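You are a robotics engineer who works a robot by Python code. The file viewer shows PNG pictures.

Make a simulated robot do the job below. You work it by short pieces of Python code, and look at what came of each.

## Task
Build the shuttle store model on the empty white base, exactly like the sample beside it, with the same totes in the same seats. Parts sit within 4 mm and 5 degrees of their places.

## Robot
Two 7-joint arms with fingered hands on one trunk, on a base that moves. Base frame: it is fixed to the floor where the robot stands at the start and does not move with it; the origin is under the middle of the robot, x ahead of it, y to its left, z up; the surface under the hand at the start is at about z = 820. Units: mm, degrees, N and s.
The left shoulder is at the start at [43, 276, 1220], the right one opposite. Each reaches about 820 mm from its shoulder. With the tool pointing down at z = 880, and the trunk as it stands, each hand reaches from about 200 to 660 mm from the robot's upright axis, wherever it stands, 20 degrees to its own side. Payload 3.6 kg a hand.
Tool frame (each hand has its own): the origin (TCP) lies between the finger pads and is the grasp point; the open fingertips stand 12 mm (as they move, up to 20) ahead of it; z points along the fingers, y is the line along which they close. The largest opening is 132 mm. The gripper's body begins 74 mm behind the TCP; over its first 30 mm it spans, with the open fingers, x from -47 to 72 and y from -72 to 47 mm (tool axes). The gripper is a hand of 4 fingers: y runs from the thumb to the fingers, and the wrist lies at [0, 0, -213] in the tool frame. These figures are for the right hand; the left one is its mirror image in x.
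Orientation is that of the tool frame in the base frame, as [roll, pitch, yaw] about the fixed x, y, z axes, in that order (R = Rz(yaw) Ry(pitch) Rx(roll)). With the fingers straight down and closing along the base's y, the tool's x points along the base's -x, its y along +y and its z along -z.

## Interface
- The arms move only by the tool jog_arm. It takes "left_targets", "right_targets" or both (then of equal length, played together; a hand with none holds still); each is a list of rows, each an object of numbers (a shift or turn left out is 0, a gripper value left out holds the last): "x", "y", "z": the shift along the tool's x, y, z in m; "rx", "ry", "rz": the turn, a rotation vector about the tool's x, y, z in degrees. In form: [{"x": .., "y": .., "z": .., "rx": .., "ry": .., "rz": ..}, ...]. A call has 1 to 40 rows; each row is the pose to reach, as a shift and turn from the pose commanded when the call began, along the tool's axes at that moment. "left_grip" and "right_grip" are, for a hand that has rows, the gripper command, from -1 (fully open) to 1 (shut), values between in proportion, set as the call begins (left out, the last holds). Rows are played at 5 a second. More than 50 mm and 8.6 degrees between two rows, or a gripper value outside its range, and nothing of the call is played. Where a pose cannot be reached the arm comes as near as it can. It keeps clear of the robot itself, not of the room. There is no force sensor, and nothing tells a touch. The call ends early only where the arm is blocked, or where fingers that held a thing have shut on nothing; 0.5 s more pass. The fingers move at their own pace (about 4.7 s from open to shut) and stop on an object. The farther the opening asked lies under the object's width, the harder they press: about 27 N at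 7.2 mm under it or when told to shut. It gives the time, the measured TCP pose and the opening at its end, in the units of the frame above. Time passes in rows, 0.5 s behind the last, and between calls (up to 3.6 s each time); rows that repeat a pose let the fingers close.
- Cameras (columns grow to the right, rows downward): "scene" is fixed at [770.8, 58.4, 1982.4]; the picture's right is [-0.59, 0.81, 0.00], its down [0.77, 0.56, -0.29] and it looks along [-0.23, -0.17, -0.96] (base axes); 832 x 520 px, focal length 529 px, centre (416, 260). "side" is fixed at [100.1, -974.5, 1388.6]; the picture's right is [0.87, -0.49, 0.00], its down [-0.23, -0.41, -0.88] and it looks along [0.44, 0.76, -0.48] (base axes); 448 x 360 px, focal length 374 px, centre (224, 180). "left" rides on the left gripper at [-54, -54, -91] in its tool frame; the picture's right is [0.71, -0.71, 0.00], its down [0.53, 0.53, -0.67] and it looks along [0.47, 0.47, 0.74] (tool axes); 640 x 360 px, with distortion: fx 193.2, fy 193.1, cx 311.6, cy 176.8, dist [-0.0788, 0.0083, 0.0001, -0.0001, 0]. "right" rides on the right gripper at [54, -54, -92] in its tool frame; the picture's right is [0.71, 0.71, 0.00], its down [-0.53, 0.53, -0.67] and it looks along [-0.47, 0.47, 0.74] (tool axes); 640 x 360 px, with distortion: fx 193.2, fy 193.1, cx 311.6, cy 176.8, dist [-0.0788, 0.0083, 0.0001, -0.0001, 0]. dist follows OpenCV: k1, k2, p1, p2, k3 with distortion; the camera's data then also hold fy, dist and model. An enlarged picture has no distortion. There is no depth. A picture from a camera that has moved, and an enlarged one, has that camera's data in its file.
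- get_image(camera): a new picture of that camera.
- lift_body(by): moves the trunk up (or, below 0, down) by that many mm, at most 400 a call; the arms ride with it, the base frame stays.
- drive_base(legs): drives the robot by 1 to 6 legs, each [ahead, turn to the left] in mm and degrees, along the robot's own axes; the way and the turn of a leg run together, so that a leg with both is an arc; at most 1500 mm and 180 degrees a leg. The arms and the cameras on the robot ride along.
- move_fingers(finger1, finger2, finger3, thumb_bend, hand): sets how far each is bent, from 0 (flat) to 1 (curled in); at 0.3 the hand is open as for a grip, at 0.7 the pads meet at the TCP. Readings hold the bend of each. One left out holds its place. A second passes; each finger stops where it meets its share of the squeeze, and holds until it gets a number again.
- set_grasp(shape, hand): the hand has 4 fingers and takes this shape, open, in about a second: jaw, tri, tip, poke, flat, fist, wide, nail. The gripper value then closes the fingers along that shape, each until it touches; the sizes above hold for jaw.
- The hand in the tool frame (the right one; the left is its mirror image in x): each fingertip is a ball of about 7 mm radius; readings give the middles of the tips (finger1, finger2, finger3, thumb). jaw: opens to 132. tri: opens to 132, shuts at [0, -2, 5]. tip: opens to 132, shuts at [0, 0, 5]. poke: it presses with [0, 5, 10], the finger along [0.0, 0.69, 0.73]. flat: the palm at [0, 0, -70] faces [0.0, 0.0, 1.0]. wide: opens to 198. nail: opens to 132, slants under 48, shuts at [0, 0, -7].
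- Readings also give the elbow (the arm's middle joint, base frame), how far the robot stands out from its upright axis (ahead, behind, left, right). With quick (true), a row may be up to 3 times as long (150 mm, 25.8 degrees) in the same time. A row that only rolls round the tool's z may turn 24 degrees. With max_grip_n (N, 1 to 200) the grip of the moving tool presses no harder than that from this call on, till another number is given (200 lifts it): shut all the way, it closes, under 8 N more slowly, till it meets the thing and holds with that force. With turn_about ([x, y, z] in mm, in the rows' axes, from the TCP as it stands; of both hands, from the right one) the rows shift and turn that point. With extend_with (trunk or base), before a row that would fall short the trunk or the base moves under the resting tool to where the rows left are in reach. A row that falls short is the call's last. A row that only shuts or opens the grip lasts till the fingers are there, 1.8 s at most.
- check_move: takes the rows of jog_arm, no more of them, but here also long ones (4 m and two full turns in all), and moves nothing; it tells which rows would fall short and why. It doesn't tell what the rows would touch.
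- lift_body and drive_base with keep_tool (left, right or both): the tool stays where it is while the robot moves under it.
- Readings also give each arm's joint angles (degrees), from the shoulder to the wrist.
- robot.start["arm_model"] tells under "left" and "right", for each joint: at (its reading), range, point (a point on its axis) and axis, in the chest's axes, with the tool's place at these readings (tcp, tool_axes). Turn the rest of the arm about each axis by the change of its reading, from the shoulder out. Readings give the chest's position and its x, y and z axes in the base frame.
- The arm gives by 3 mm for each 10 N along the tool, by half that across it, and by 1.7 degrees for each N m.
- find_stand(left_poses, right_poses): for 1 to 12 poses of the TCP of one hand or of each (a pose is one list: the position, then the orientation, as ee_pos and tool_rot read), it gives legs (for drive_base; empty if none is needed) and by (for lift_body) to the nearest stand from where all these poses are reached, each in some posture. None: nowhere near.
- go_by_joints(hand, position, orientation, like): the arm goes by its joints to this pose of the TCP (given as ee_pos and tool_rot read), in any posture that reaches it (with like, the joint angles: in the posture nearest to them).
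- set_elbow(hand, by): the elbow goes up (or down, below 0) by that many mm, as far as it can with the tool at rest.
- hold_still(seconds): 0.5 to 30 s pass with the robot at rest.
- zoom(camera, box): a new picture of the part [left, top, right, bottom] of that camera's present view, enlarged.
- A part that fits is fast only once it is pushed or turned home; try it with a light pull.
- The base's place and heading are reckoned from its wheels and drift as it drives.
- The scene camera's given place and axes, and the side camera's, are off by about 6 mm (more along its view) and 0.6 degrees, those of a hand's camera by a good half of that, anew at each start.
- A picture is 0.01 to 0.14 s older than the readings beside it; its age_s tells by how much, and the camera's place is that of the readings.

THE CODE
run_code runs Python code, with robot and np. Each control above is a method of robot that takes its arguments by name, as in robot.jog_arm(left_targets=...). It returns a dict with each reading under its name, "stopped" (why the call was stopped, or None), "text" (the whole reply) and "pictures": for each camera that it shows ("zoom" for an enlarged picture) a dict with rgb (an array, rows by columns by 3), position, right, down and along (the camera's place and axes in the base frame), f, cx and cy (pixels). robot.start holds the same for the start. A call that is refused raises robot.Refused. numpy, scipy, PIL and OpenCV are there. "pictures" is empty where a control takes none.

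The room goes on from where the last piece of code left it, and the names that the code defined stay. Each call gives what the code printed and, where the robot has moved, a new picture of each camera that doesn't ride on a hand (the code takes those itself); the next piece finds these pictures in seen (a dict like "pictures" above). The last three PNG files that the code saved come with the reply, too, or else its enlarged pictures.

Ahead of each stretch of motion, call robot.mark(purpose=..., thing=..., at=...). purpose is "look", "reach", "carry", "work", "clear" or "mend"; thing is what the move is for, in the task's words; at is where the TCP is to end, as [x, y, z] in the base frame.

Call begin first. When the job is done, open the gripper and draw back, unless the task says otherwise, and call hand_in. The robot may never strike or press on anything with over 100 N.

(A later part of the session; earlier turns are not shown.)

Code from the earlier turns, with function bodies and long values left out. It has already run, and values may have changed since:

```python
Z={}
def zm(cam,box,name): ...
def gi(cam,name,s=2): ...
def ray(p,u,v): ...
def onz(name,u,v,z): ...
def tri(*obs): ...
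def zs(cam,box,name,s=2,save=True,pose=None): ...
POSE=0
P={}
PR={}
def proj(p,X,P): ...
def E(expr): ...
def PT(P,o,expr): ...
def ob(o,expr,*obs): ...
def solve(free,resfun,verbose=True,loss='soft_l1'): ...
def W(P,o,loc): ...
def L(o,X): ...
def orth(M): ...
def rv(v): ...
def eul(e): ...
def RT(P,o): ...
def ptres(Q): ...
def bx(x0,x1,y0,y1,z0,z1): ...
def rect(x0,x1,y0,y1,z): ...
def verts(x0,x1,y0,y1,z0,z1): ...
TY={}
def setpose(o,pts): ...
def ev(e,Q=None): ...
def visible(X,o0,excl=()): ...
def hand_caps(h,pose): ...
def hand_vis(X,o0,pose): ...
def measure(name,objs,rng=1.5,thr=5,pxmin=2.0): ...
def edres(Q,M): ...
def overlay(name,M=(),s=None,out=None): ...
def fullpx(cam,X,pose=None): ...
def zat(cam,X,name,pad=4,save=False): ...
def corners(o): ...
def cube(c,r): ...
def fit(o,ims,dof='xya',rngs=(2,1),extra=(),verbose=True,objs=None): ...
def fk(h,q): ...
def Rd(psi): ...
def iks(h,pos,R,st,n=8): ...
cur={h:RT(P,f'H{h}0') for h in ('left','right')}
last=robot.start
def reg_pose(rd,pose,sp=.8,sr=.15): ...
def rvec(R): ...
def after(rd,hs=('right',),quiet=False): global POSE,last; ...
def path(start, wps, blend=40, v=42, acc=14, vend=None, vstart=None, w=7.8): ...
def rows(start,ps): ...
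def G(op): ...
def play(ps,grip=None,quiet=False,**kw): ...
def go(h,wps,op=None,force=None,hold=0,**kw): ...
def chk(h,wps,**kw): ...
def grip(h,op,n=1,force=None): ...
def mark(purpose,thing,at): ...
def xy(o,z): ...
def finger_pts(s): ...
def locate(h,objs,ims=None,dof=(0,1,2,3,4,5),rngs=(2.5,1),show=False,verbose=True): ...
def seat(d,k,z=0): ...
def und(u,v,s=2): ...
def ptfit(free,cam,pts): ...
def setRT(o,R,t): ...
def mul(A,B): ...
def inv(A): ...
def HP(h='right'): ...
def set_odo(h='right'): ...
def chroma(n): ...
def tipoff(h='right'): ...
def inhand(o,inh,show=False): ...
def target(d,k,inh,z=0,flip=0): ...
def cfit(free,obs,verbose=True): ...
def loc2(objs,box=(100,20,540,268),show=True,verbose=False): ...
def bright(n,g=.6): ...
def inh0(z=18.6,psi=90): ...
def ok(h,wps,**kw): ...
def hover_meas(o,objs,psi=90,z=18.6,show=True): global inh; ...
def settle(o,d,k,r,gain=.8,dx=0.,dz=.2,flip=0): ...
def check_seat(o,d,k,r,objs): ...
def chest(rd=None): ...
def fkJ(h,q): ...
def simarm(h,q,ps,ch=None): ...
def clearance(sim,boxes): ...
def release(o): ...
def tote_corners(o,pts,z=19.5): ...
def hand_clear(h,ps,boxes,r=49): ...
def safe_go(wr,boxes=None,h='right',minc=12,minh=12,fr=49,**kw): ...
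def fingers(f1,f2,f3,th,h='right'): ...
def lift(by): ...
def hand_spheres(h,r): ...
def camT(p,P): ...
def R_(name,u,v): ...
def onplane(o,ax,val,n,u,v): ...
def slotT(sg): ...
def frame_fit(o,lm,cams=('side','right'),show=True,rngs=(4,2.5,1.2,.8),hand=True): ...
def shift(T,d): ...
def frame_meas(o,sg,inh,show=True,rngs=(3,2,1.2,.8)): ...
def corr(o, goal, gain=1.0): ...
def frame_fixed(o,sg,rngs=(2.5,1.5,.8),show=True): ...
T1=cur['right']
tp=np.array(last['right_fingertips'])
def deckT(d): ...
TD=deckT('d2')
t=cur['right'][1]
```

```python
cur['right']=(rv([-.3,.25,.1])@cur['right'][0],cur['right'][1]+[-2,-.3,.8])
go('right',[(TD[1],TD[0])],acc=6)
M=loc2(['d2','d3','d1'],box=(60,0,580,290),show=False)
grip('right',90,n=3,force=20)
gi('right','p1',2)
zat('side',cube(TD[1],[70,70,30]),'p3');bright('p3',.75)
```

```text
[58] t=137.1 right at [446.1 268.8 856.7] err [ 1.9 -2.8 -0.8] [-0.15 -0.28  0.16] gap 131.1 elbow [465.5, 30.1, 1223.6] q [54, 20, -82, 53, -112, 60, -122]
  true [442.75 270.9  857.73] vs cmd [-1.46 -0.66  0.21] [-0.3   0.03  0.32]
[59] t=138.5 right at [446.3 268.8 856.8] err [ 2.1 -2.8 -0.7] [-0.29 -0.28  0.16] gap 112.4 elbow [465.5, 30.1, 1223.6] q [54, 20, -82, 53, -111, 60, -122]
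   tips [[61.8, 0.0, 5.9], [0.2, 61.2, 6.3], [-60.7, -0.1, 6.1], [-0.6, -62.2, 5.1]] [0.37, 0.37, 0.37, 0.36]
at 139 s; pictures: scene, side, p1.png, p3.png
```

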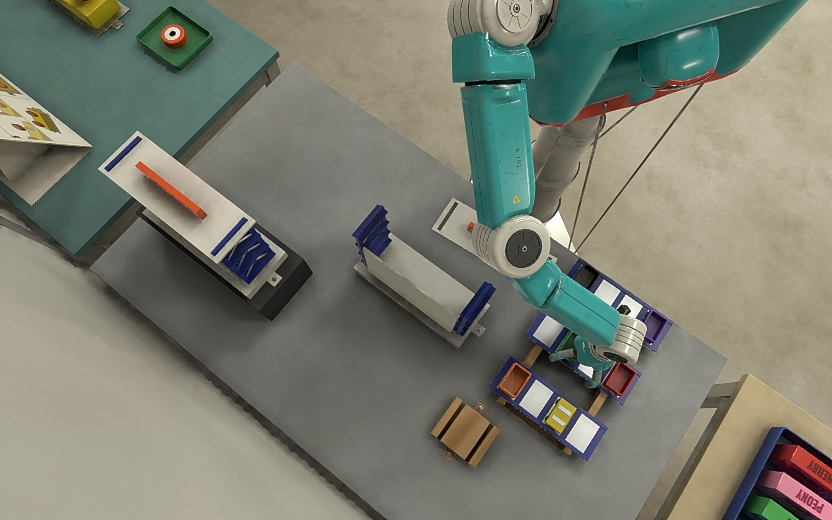

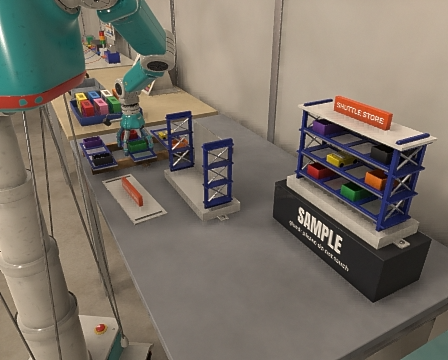

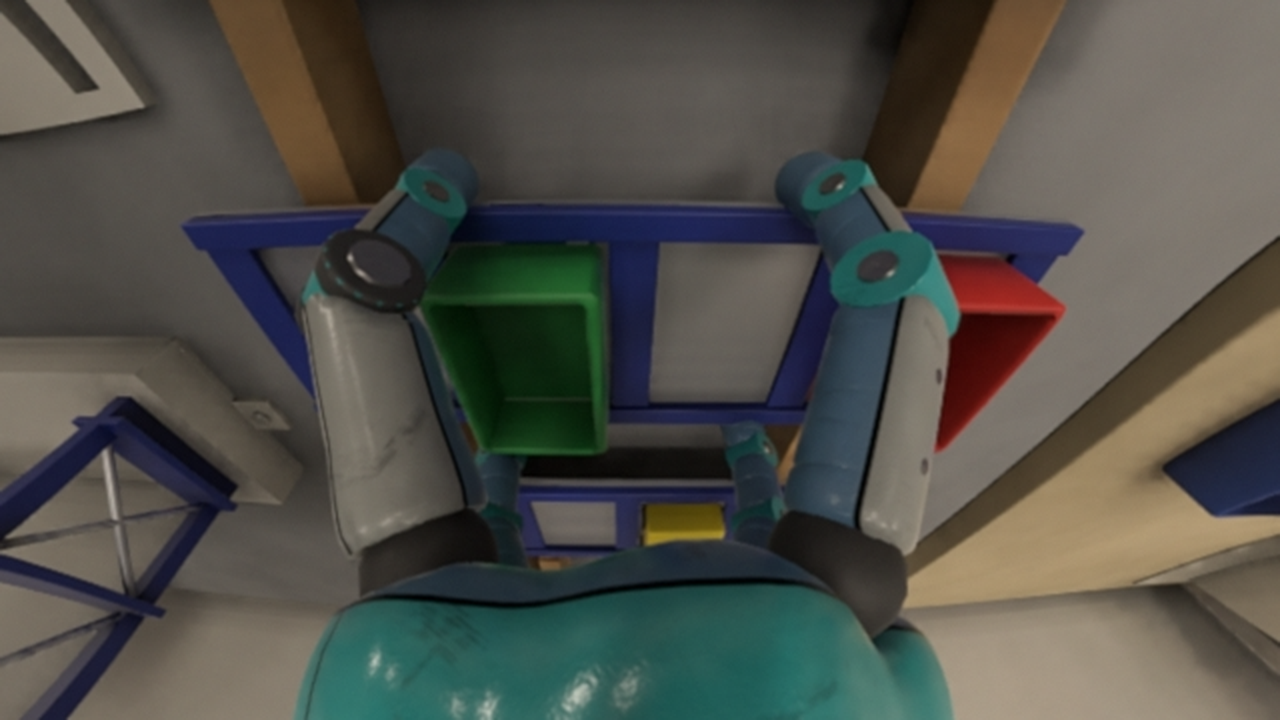

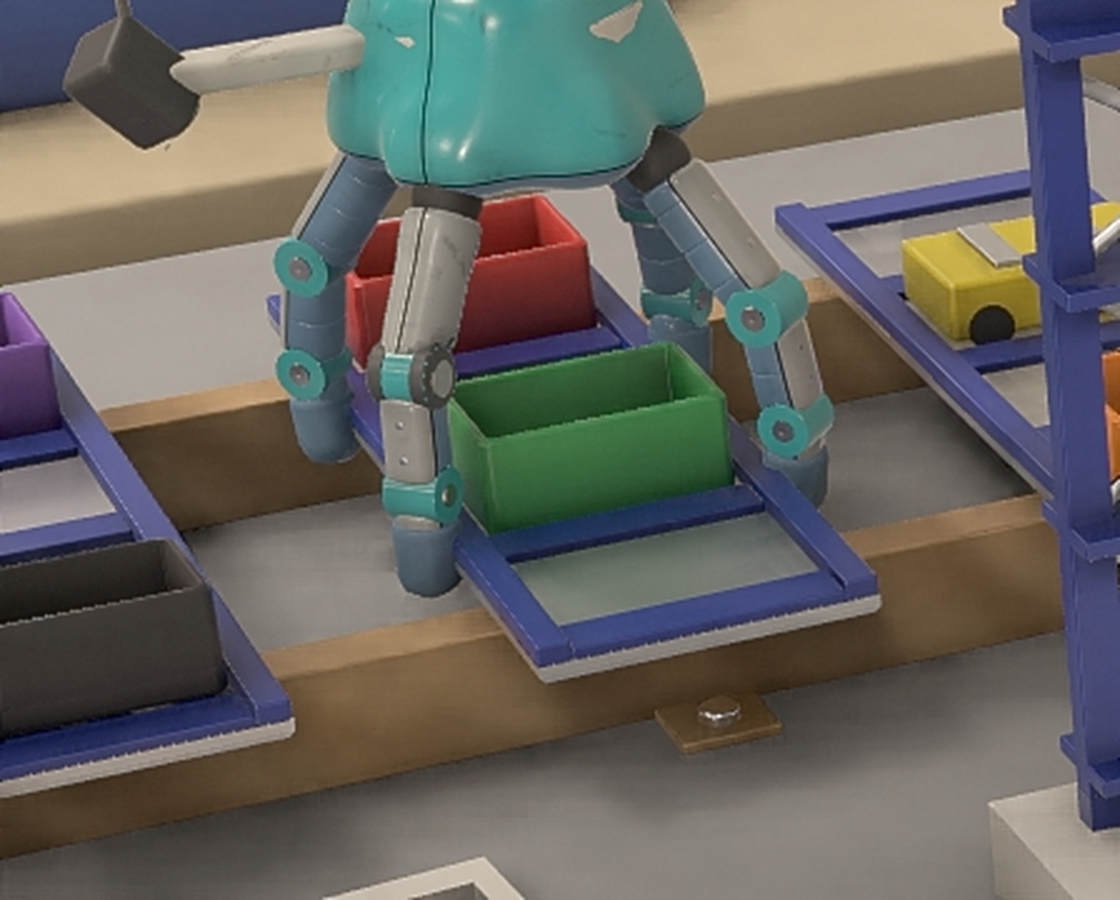

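```python
def rackT(x,y,zb): return (RT(P,'base')[0],W(P,'base',[P['sX']+x,y,zb-30]))   # deck pose, underside at zb
LOAD={'d2':[('red',1.5),('green',-.5)],'d3':[('shut',.5),('orange',-1.5)],'d1':[('purple',1.5),('black',-1.5)]}
def putdeck(d,T):
    setRT(d,*T)
    for o,k in LOAD[d]: setRT(o,T[0],seat(d,k))
inD=mul(inv(cur['right']),RT(P,'d2')); inD=(inD[0],np.array([0,0,37.5]))
def handfor(T,inh): return mul(T,inv(inh))
def wp(T): return (T[1],T[0])
mark('carry','bottom deck',handfor(rackT(-23,0,P['l1']),inD)[1])
t=cur['right'][1]
wr=[(t+[-2,0,28],cur['right'][0]),wp(handfor(rackT(-97,270,60),inD)),wp(handfor(rackT(-97,0,P['l1']+8),inD)),wp(handfor(rackT(-86,0,P['l1']+6),inD))]
safe_go(wr,blend=[14,40,5],vend=5,vstart=6,v=30,acc=8,fr=62,minh=8)
print(last['right_fingertips'])
def deck_meas(d,inh,show=True,rngs=(5,3,1.5,.8),cams=('side','scene'),init=True):
    if init: putdeck(d,mul(cur['right'],inh))
    ims=[]
    for cam in cams:
        for sg in (1,-1):
            n=f'{d}{cam}{sg}_{POSE}'; zat(cam,cube(W(P,d,[0,sg*75,35]),[48,62,8]),n,pad=2); ims.append(n)
    for i,rg in enumerate(rngs):
        M=[m for n in ims for m in measure(n,[d],rg)]
        for k,sg in zip('zrp',(1,.7,.7)): PR[f'{d}_{k}']=(P[f'{d}_{k}'],sg) if i==0 else PR[f'{d}_{k}']
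        solve([f'{d}_{k}' for k in 'xyzrpa'],lambda Q:edres(Q,M),False); putdeck(d,RT(P,d))
    for k in 'zrp': PR.pop(f'{d}_{k}')
    e=mul(inv(rackT(0,0,0)),RT(P,d)); print('  deck in rack',e[1].round(2),rvec(e[0]).round(2),'n',len(M),'med',np.median(abs(edres(P,M))).round(2))
    if show:
        for n in ims[1:]: overlay(n,M)
    return e
e=deck_meas('d2',inD)
```

```text
check OK 19 (30, 'fB', 11, [566.0, -173.0, 1259.0]) (np.float64(0.6), 'fB', 9, 15)
Traceback (most recent call last):
  File "code73", line 13, in <module>
    safe_go(wr,blend=[14,40,5],vend=5,vstart=6,v=30,acc=8,fr=62,minh=8)
    ~~~~~~~^^^^^^^^^^^^^^^^^^^^^^^^^^^^^^^^^^^^^^^^^^^^^^^^^^^^^^^^^^^^
  File "code44", line 21, in safe_go
    if not s.startswith('OK') or c[0]<minc or c2[0]<minh: raise RuntimeError('not played')
                                                          ^^^^^^^^^^^^^^^^^^^^^^^^^^^^^^^^
RuntimeError: not played
at 139 s; pictures: scene, side
```

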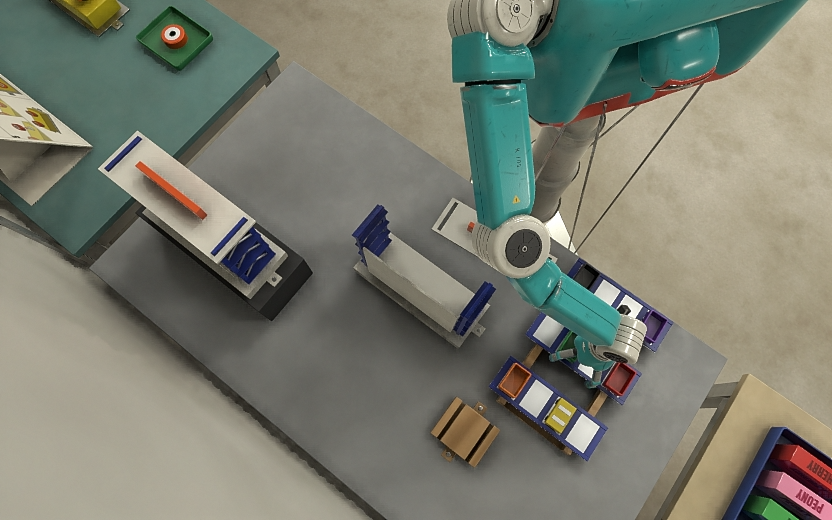

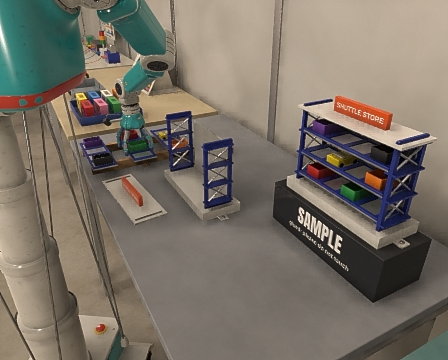

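```python
wr=[(t+[-2,0,28],cur['right'][0]),wp(handfor(rackT(-111,280,62),inD)),wp(handfor(rackT(-111,0,P['l1']+12),inD)),wp(handfor(rackT(-86,0,P['l1']+6),inD))]
safe_go(wr,blend=[14,40,25],vend=5,vstart=6,v=30,acc=8,fr=62,minh=8)
print(last['right_fingertips'])
def deck_meas(d,inh,show=True,rngs=(5,3,1.5,.8),cams=('side','scene'),init=True):
    if init: putdeck(d,mul(cur['right'],inh))
    ims=[]
    for cam in cams:
        for sg in (1,-1):
            n=f'{d}{cam}{sg}_{POSE}'; zat(cam,cube(W(P,d,[0,sg*75,35]),[48,62,8]),n,pad=2); ims.append(n)
    for i,rg in enumerate(rngs):
        M=[m for n in ims for m in measure(n,[d],rg)]
        for k,sg in zip('zrp',(1,.7,.7)): PR[f'{d}_{k}']=(P[f'{d}_{k}'],sg) if i==0 else PR[f'{d}_{k}']
        solve([f'{d}_{k}' for k in 'xyzrpa'],lambda Q:edres(Q,M),False); putdeck(d,RT(P,d))
    for k in 'zrp': PR.pop(f'{d}_{k}')
    e=mul(inv(rackT(0,0,0)),RT(P,d)); print('  deck in rack',e[1].round(2),rvec(e[0]).round(2),'n',len(M),'med',np.median(abs(edres(P,M))).round(2))
    if show:
        for n in ims[1:]: overlay(n,M)
    return e
e=deck_meas('d2',inD)
```

```text
check OK 19 (43, 'fB', 10, [562.0, -150.0, 1252.0]) (np.float64(14.6), 'fB', 9, 15)
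[60] t=143.5 right at [438.7 -90.2 874.6] err [ 4.5 -2.4 -0.6] [-0.15 -0.28  0.23] gap 112.6 elbow [566.6, -244.2, 1289.6] q [28, 72, -93, 120, -149, 51, -91]
[[61.8, 0.0, 5.9], [0.2, 61.2, 6.3], [-60.7, -0.1, 6.1], [-0.6, -62.2, 5.1]]
  deck in rack [-83.29   1.45  46.74] [ 0.68 -0.91  0.09] n 50 med 2.2
at 144 s; pictures: scene, side, d2side-1_60_o.png, d2scene1_60_o.png, d2scene-1_60_o.png
```

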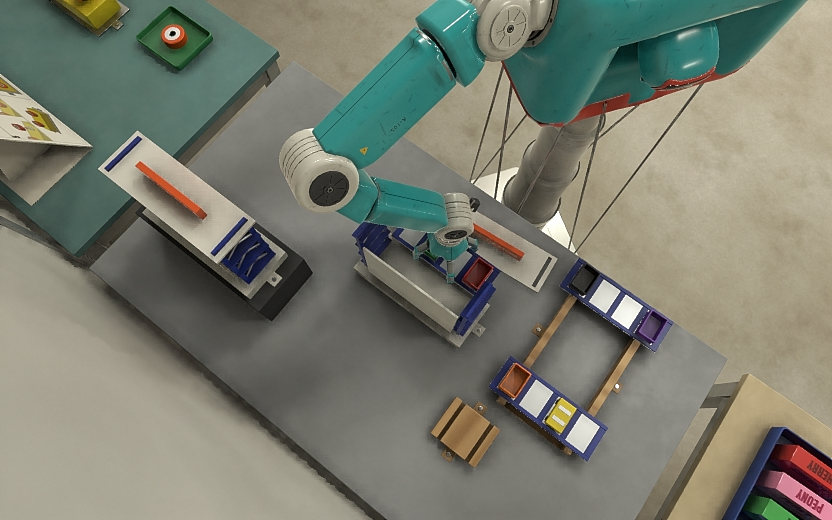

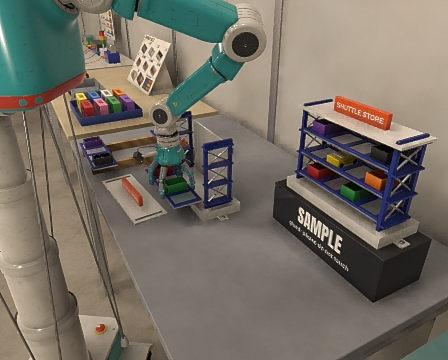

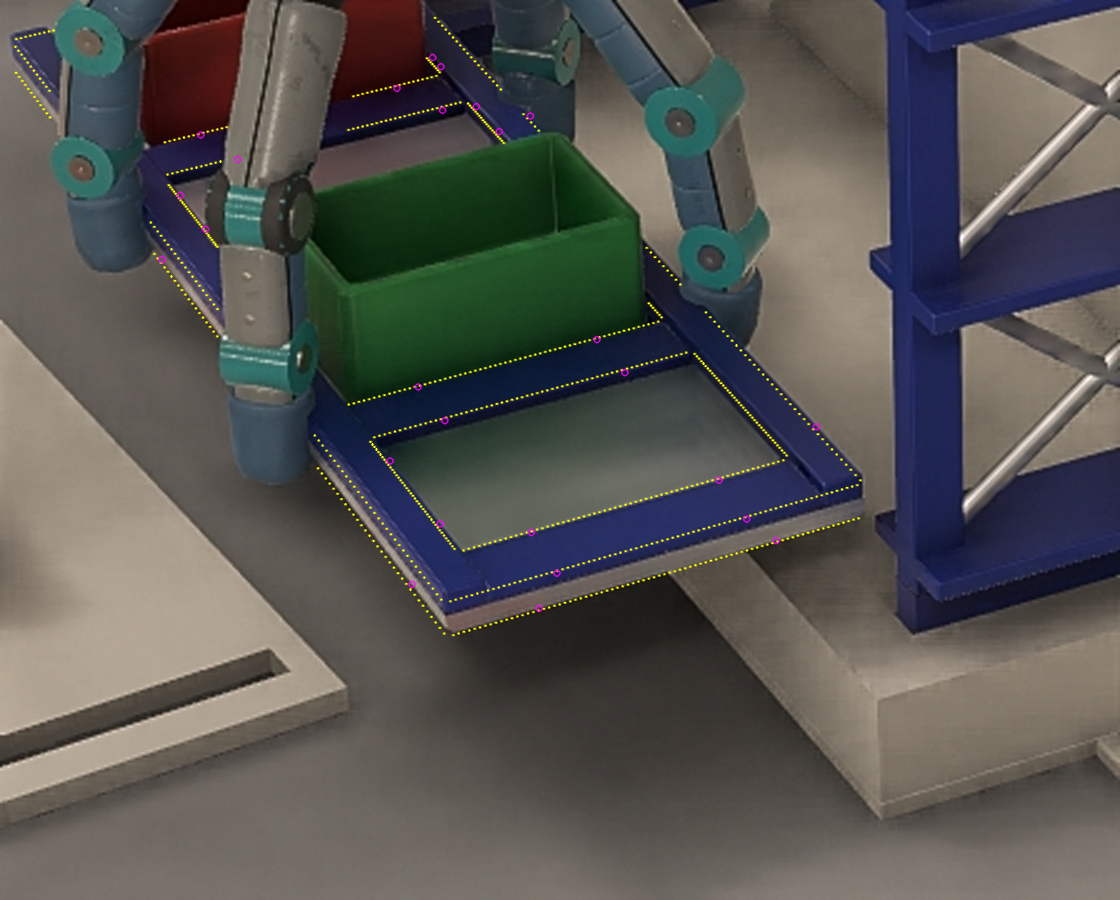

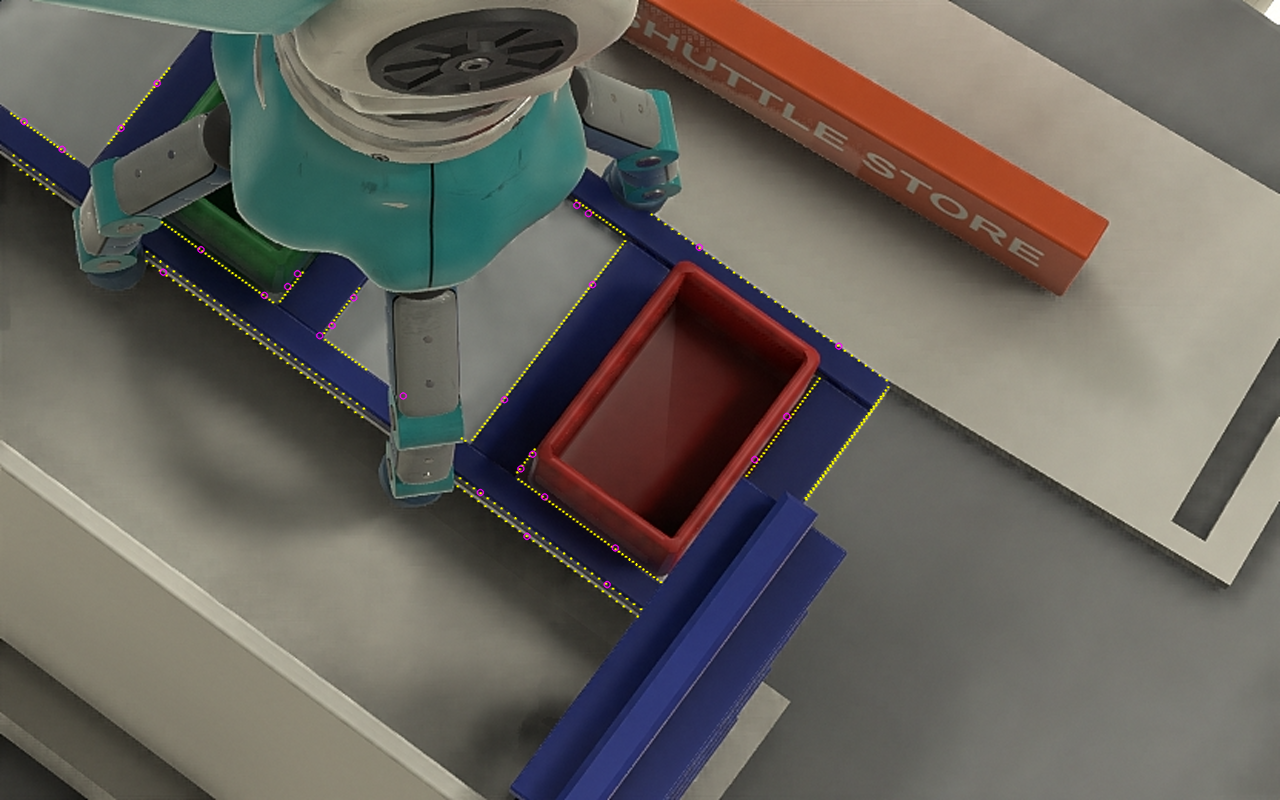

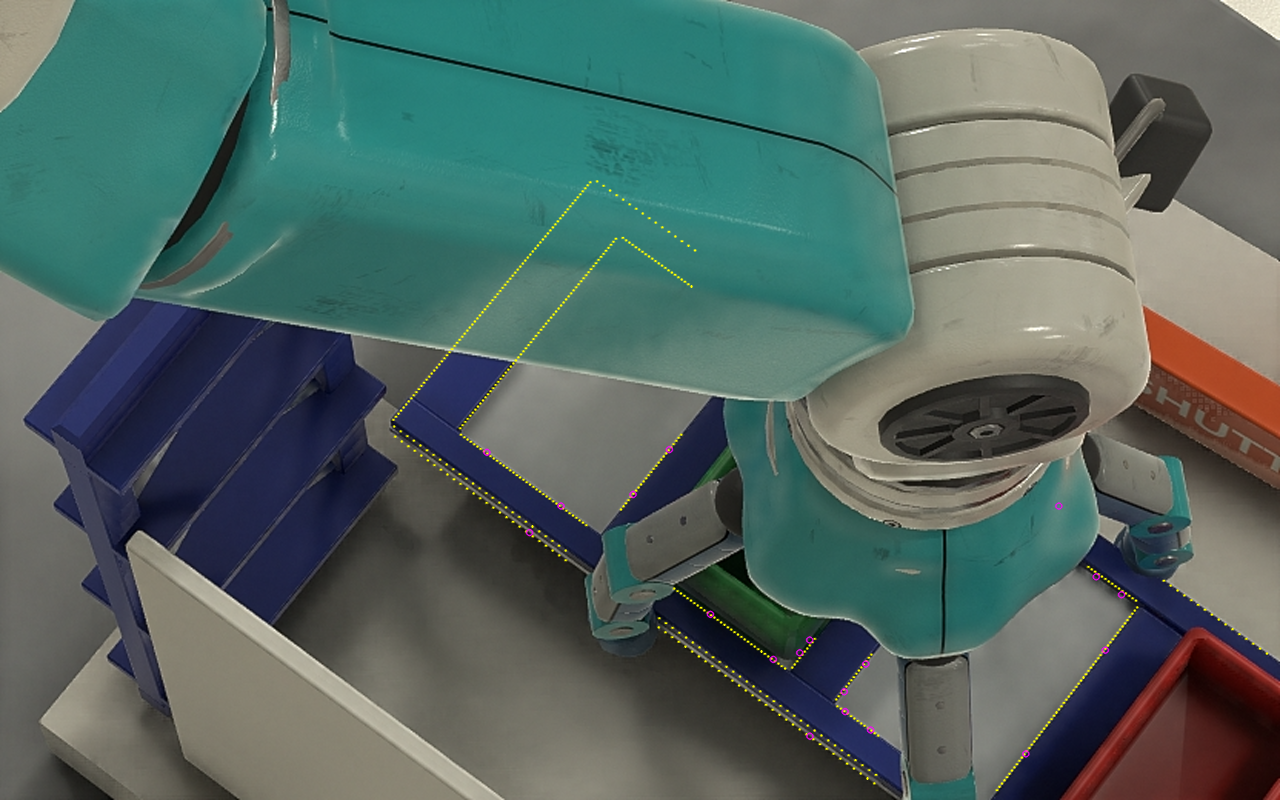

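```python
def deck_edges(d,n):
    c=L(d,camT(Z[n],P)[0]); e=[]
    def add(x0,x1,y0,y1,outer):
        for val,ax,sg,(a,b) in [(x0,0,-1,(f'{x0},{y0}',f'{x0},{y1}')),(x1,0,1,(f'{x1},{y0}',f'{x1},{y1}')),(y0,1,-1,(f'{x0},{y0}',f'{x1},{y0}')),(y1,1,1,(f'{x0},{y1}',f'{x1},{y1}'))]:
            facing=(c[ax]-float(ev(val)))*sg*(1 if outer else -1)>0
            z='dZ-dF' if facing else 'dZ'
            if facing and outer and abs(c[ax]-float(ev(val)))<.35*abs(c[2]-37): continue
            e.append((f'{a},{z}',f'{b},{z}'))
    add('-dW','dW','-dL','dL',True)
    for k in (-1.5,-.5,.5,1.5):
        if k not in [kk for _,kk in LOAD[d]]: add('-stX','stX',f'{k}*stP-stY',f'{k}*stP+stY',False)
    return e
def dmeasure(n,d,rg,extra=()):
    TY['deck']['e']=deck_edges(d,n); return measure(n,[d]+list(extra),rg)
def deck_meas(d,inh,show=True,rngs=(5,3,1.5,.8),init=True,free=()):
    if init: putdeck(d,mul(cur['right'],inh))
    ims=[]
    for cam in ('side','scene'):
        for sg in (1,-1):
            n=f'{d}{cam}{sg}_{POSE}'; zat(cam,cube(W(P,d,[0,sg*75,35]),[48,62,8]),n,pad=2); ims.append(n)
    for i,rg in enumerate(rngs):
        M=[m for n in ims for m in dmeasure(n,d,rg)]
        for k,sg in zip('zrp',(1,.7,.7)): PR[f'{d}_{k}']=(P[f'{d}_{k}'],sg) if i==0 else PR[f'{d}_{k}']
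        solve([f'{d}_{k}' for k in 'xyzrpa']+(list(free) if i>0 else []),lambda Q:edres(Q,M),bool(free) and i==len(rngs)-1); putdeck(d,RT(P,d))
    for k in 'zrp': PR.pop(f'{d}_{k}')
    e=mul(inv(rackT(0,0,0)),RT(P,d)); print('  deck in rack',(e[1]+e[0]@[0,0,30]-[0,0,30]).round(2),rvec(e[0]).round(2),'n',len(M),'med',np.median(abs(edres(P,M))).round(2))
    if show:
        for n in ims[1:3]: overlay(n,M)
    return e
e=deck_meas('d2',inD,init=False,rngs=(2.5,1.5,.8),free=['dL'])
def hand_view(d):
    n=f'q{POSE}'; zs('right',(30,20,600,340),n,2,False); H=f'Hright{POSE}'
    for i in range(3): PR[f'{H}_{i}']=(0,2)
    Z[n]['rgb']=(255*(Z[n]['rgb']/255.)**.75).astype('uint8')
    for rg in (4,3,1.5,.8):
        M=dmeasure(n,d,rg); solve([f'{H}_{i}' for i in range(6)],lambda Q:edres(Q,M),False)
    M=dmeasure(n,d,.8,['base','fA','fB']); overlay(n,M)
    R,t=HP(); print('  hand vs cmd',(t-cur['right'][1]).round(2),rvec(R@cur['right'][0].T).round(2),'deck in hand',mul(inv(HP()),RT(P,d))[1].round(1))
hand_view('d2')
```

```text
d2_x=436.76(0.07) d2_y=-86.16(0.05) d2_z=837.22(0.05) d2_r=0.68(0.04) d2_p=-0.70(0.09) d2_a=-1.38(0.03) dL=119.71(0.19)
  deck in rack [-83.87   1.29  47.  ] [ 0.68 -0.7   0.07] n 36 med 0.84
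  hand vs cmd [ 2.22 -0.09 -1.65] [-0.28 -0.26  0.11] deck in hand [ 1.2  1.4 36.4]
at 144 s; pictures: d2side-1_60_o.png, d2scene1_60_o.png, q60_o.png
```

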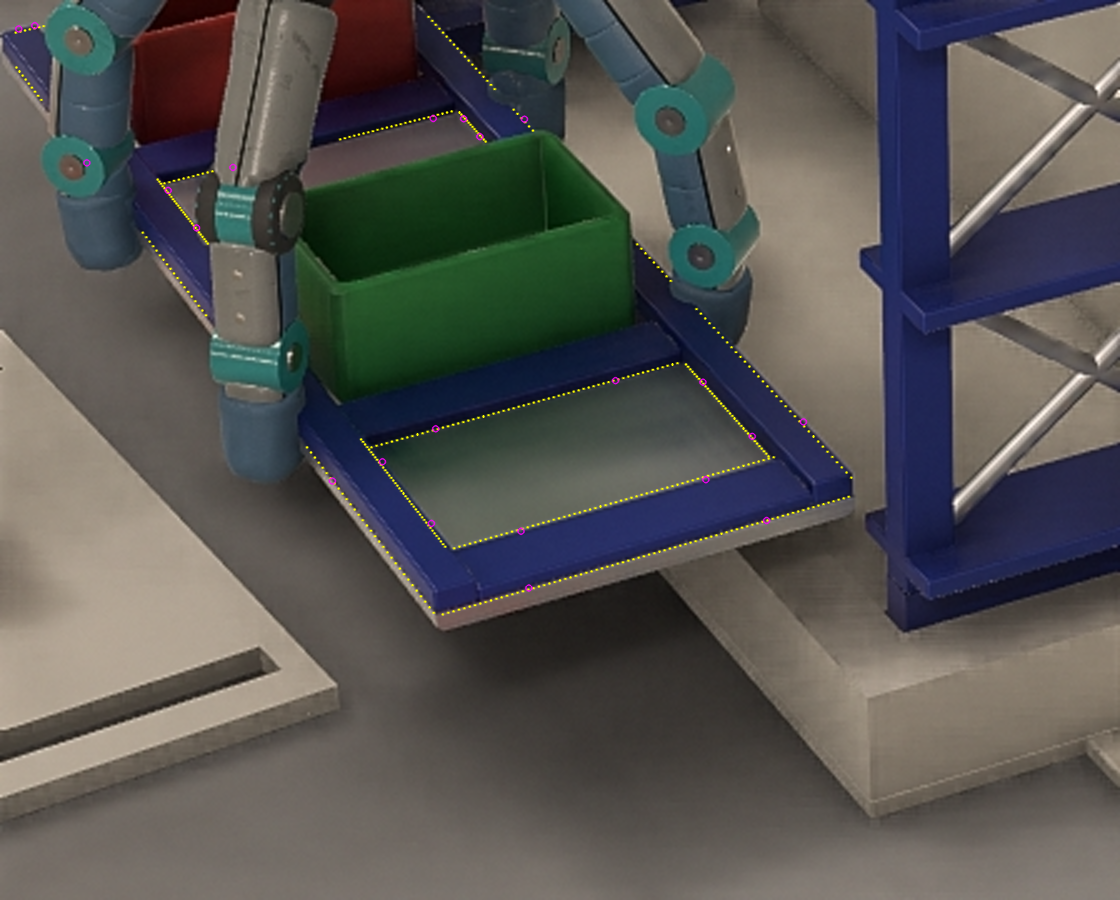

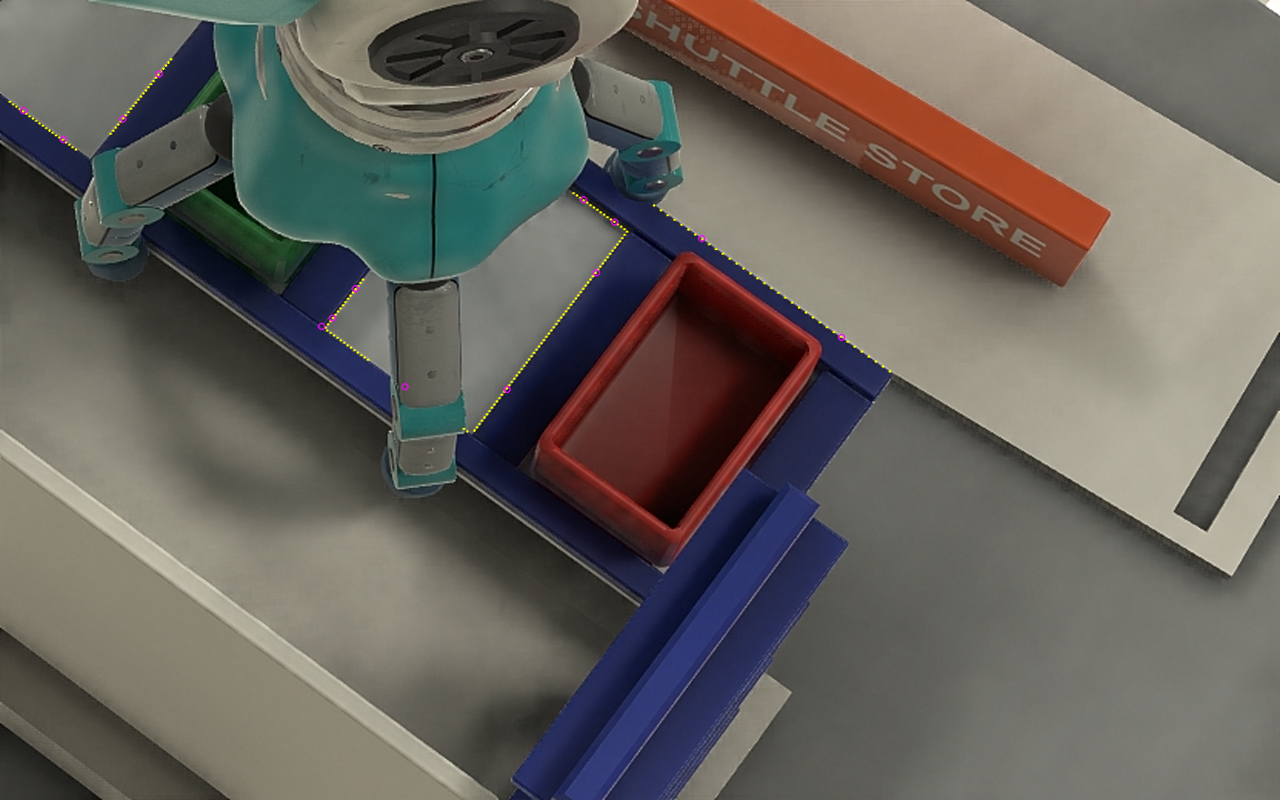

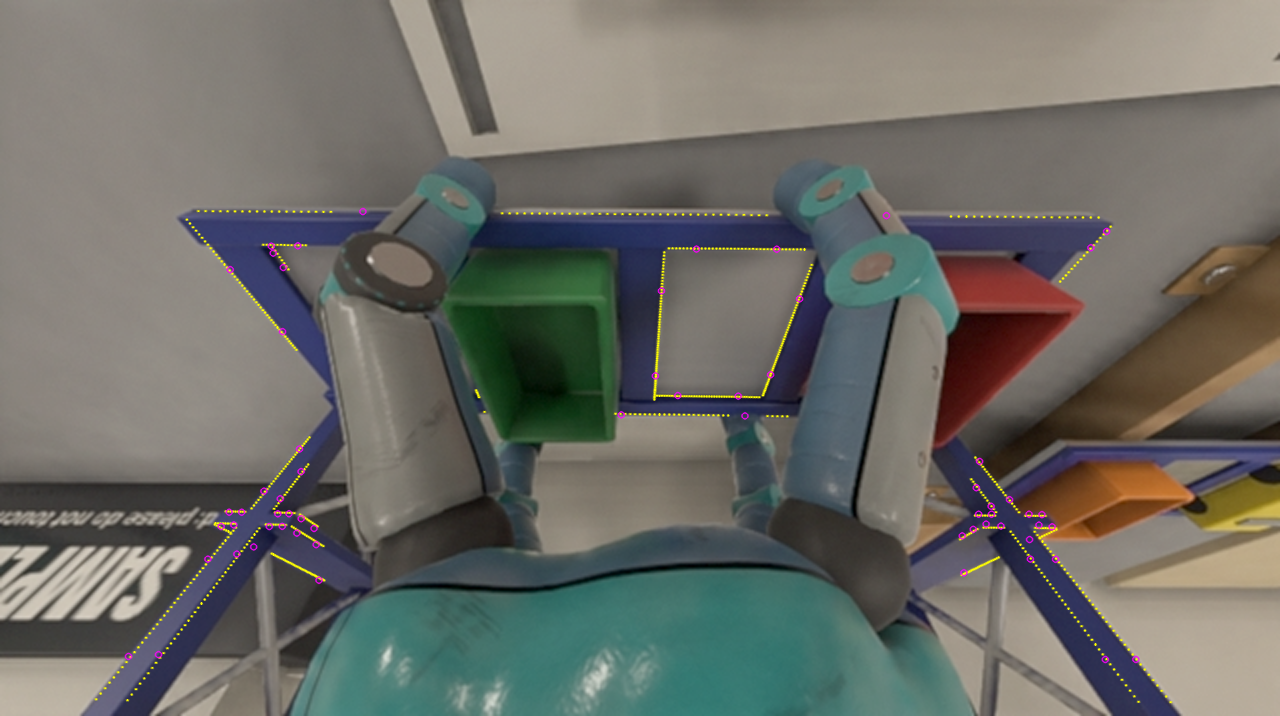

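```python
P['dL']=119.8
zb=P['l1']+4
T1=corr('d2',rackT(-83,-.25,zb+.5));T2=corr('d2',rackT(-80,-.25,zb));T3=corr('d2',rackT(-76,-.25,zb))
D3=rackT(-76,-.25,zb)
play({'right':[T1,T2,T3]})
putdeck('d2',D3); e=deck_meas('d2',inD,init=False,rngs=(4,2.5,1.5,.8),show=False); hand_view('d2')
```

```text
[61] t=144.6 right at [446.1 -90.5 873.6] err [ 3.9 -1.1 -0.2] [ 0.05 -0.07  0.39] gap 112.5 elbow [568.2, -239.7, 1292.4] q [29, 72, -93, 119, -146, 49, -93]
  deck in rack [-76.73   0.34  46.14] [0.   0.08 0.06] n 35 med 1.06
  hand vs cmd [ 1.43  0.44 -1.05] [-0.21 -0.08  0.19] deck in hand [ 1.2  1.5 36.4]
at 145 s; pictures: scene, side, q61_o.png
```

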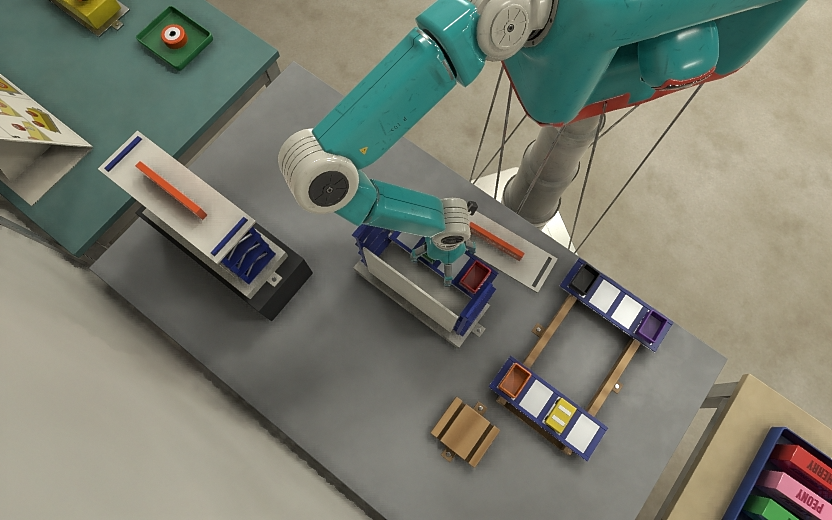

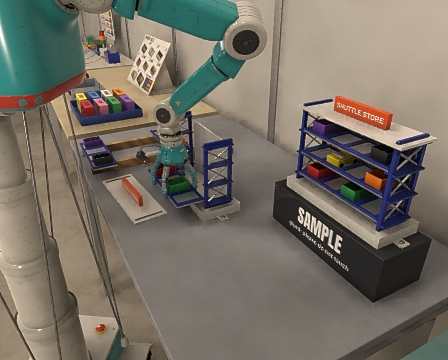

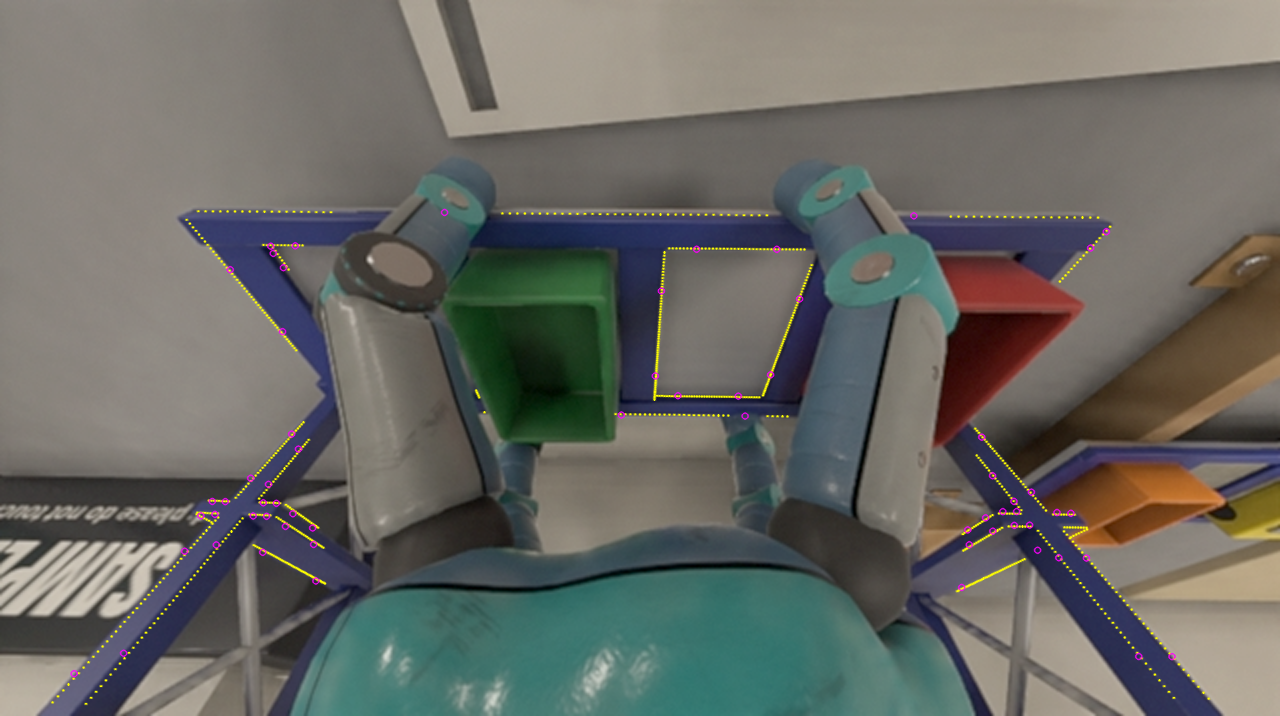

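```python
def slide_in(d,l,y):
    T1=corr(d,rackT(-68,y,l+3.5));T2=corr(d,rackT(-21,y,l+3));D3=rackT(-21,y,l+.1);T3=corr(d,D3)
    safe_go([wp(T1),wp(T2),wp(T3)],blend=[3,4],v=14,acc=4,fr=62,minh=3)
    putdeck(d,D3); return deck_meas(d,inD,init=False,rngs=(4,2.5,1.5,.8),show=True)
e=slide_in('d2',P['l1'],-.2); hand_view('d2')
```

```text
check OK 8 (47, 'wall', 7, [575.0, -247.0, 1313.0]) (np.float64(6.9), 'wall', 7, 11)
[62] t=146.7 right at [501.  -93.9 868.5] err [ 3.1 -2.6 -0.8] [ 0.12 -0.06  0.45] gap 112.4 elbow [574.0, -243.1, 1312.2] q [33, 75, -95, 111, -136, 41, -103]
  deck in rack [-21.06  -0.62  42.03] [ 0.24 -0.15  0.41] n 35 med 1.25
  hand vs cmd [ 1.59  0.06 -1.12] [-0.09 -0.06  0.54] deck in hand [ 1.3  1.4 35.9]
at 147 s; pictures: scene, side, d2side-1_62_o.png, d2scene1_62_o.png, q62_o.png
```

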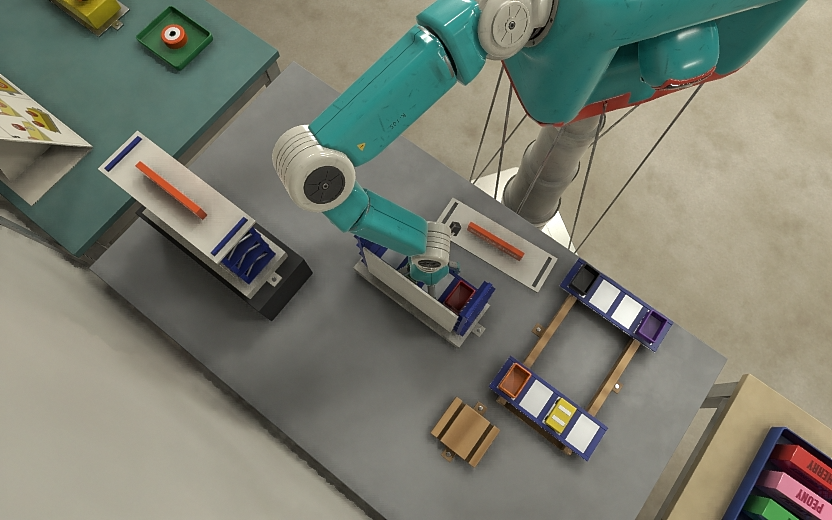

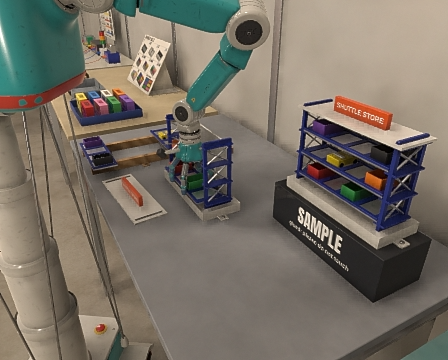

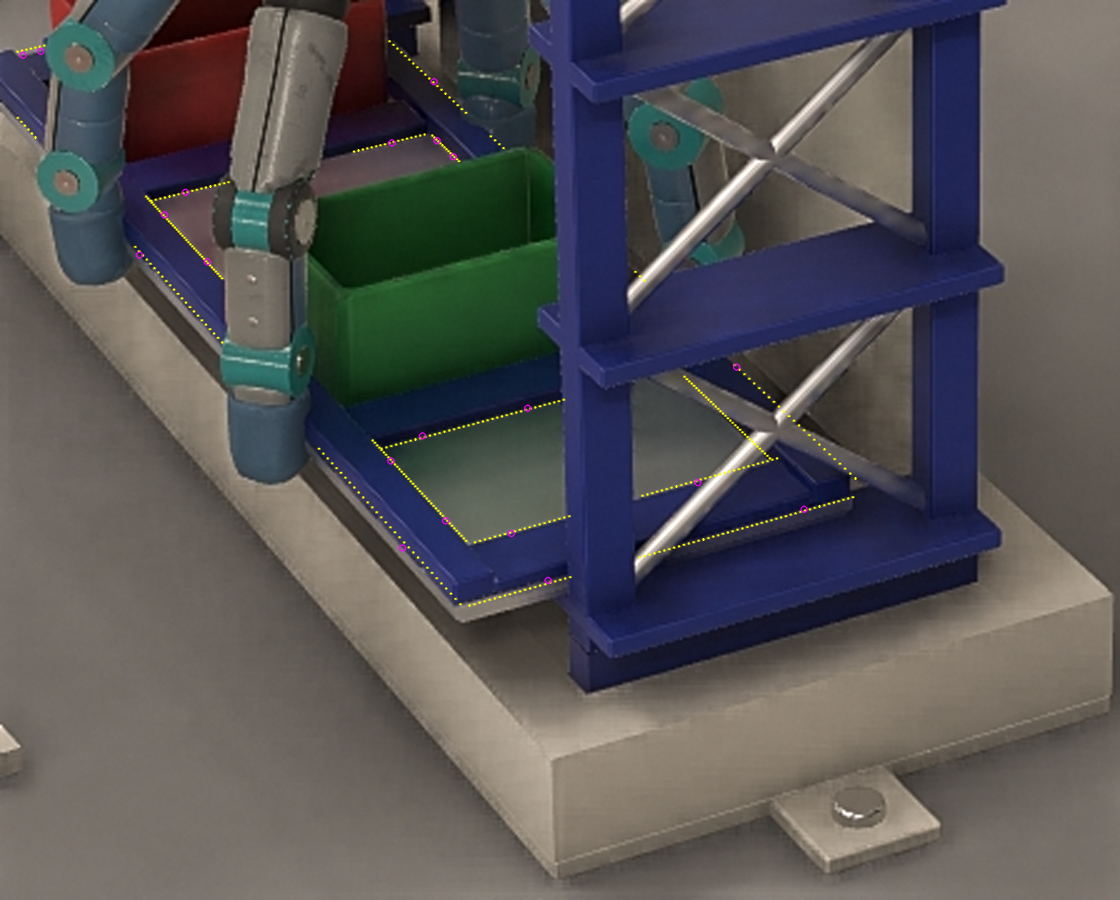

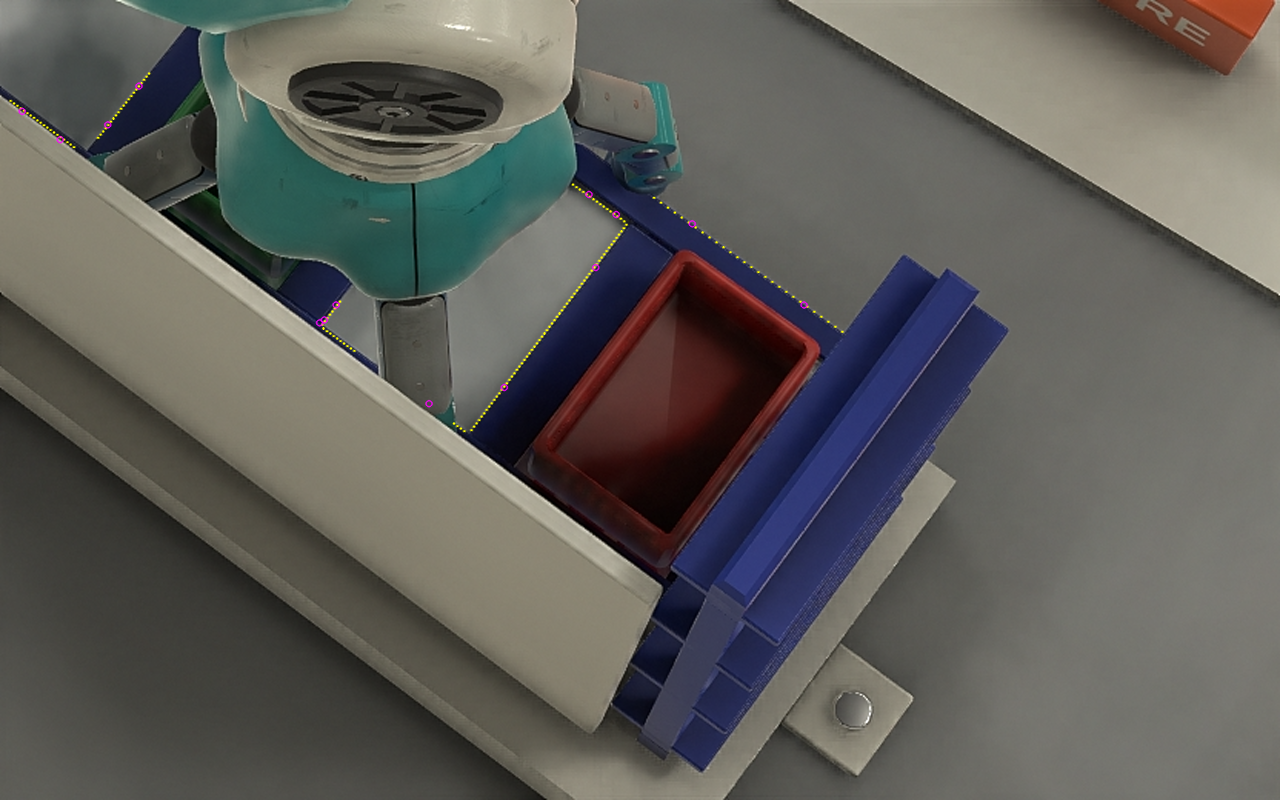

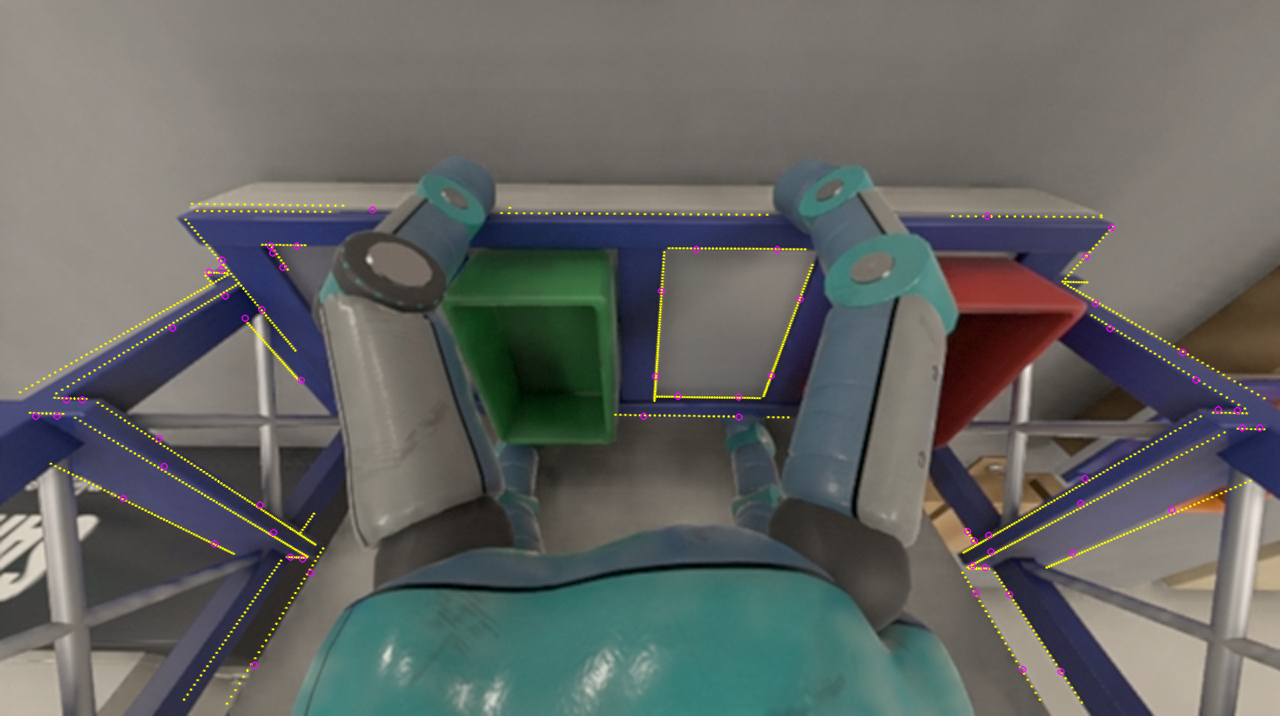

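```python
def handR(x,y,z): return (W(P,'base',[P['sX']+x,y,z]),Rd(P['base_a']+315))
def sync(f=1.):
    R,t=HP(); cur['right']=(rv(rvec(R@cur['right'][0].T)*f)@cur['right'][0],cur['right'][1]+(t-cur['right'][1])*f)
sync(.9)
l=P['l1']
mark('clear','bottom deck',cur['right'][1]+[0,0,44])
grip('right',128,n=1)
tp=np.array(last['right_fingertips']); assert np.hypot(tp[:,0],tp[:,1]).min()>67
go('right',[(cur['right'][1]+[0,0,44],None)],acc=10)
mark('work','bottom deck',handR(-88.5,0,l+7.5)[0])
safe_go([handR(-115,0,l+50),handR(-115,0,l+7.5),handR(-89,0,l+7.5)],op=108,blend=[10,2],v=24,acc=10,vend=2.2,fr=61,minh=3)
print(last['right_fingertips'])
putdeck('d2',rackT(0,-.4,l)); e=deck_meas('d2',inD,init=False,rngs=(4,2.5,1.5,.8)); hand_view('d2')
```

```text
[63] t=148.1 right at [501.6 -93.2 868.1] err [ 2.3 -1.9 -0.2] [ 0.13  0.07 -0.03] gap 128.8 elbow [574.0, -243.1, 1312.2] q [33, 75, -95, 111, -136, 41, -104]
   tips [[70.6, -0.3, 4.7], [0.4, 70.8, 6.5], [-71.1, 0.0, 4.2], [0.6, -71.3, 5.1]] [0.31, 0.31, 0.31, 0.31]
[64] t=149.6 right at [500.7 -92.3 913.2] err [ 1.4 -1.1  0.9] [ 0.21  0.14 -0.03] gap 128.6 elbow [577.3, -250.8, 1347.8] q [35, 81, -94, 120, -134, 44, -104]
  check OK 14 (72, 'fA', 13, [565.0, -248.0, 1283.0]) (np.float64(10.5), 'wall', 0, 15)
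[65] t=152.6 right at [431.8 -88.3 869.5] err [ 0.6 -0.7  0.3] [ 0.29  0.13 -0.17] gap 108.0 elbow [566.9, -242.1, 1286.0] q [28, 70, -94, 119, -150, 50, -89]
[[61.1, 0.3, 5.2], [0.1, 60.5, 4.9], [-61.5, -0.3, 5.4], [0.2, -60.2, 5.9]]
  deck in rack [ 0.87 -1.01 42.21] [ 0.15 -0.03  0.06] n 33 med 1.31
  hand vs cmd [3.21 0.51 0.35] [ 0.31  0.15 -0.23] deck in hand [-62.3  60.4  36.9]
at 153 s; pictures: scene, side, d2side-1_65_o.png, d2scene1_65_o.png, q65_o.png
```

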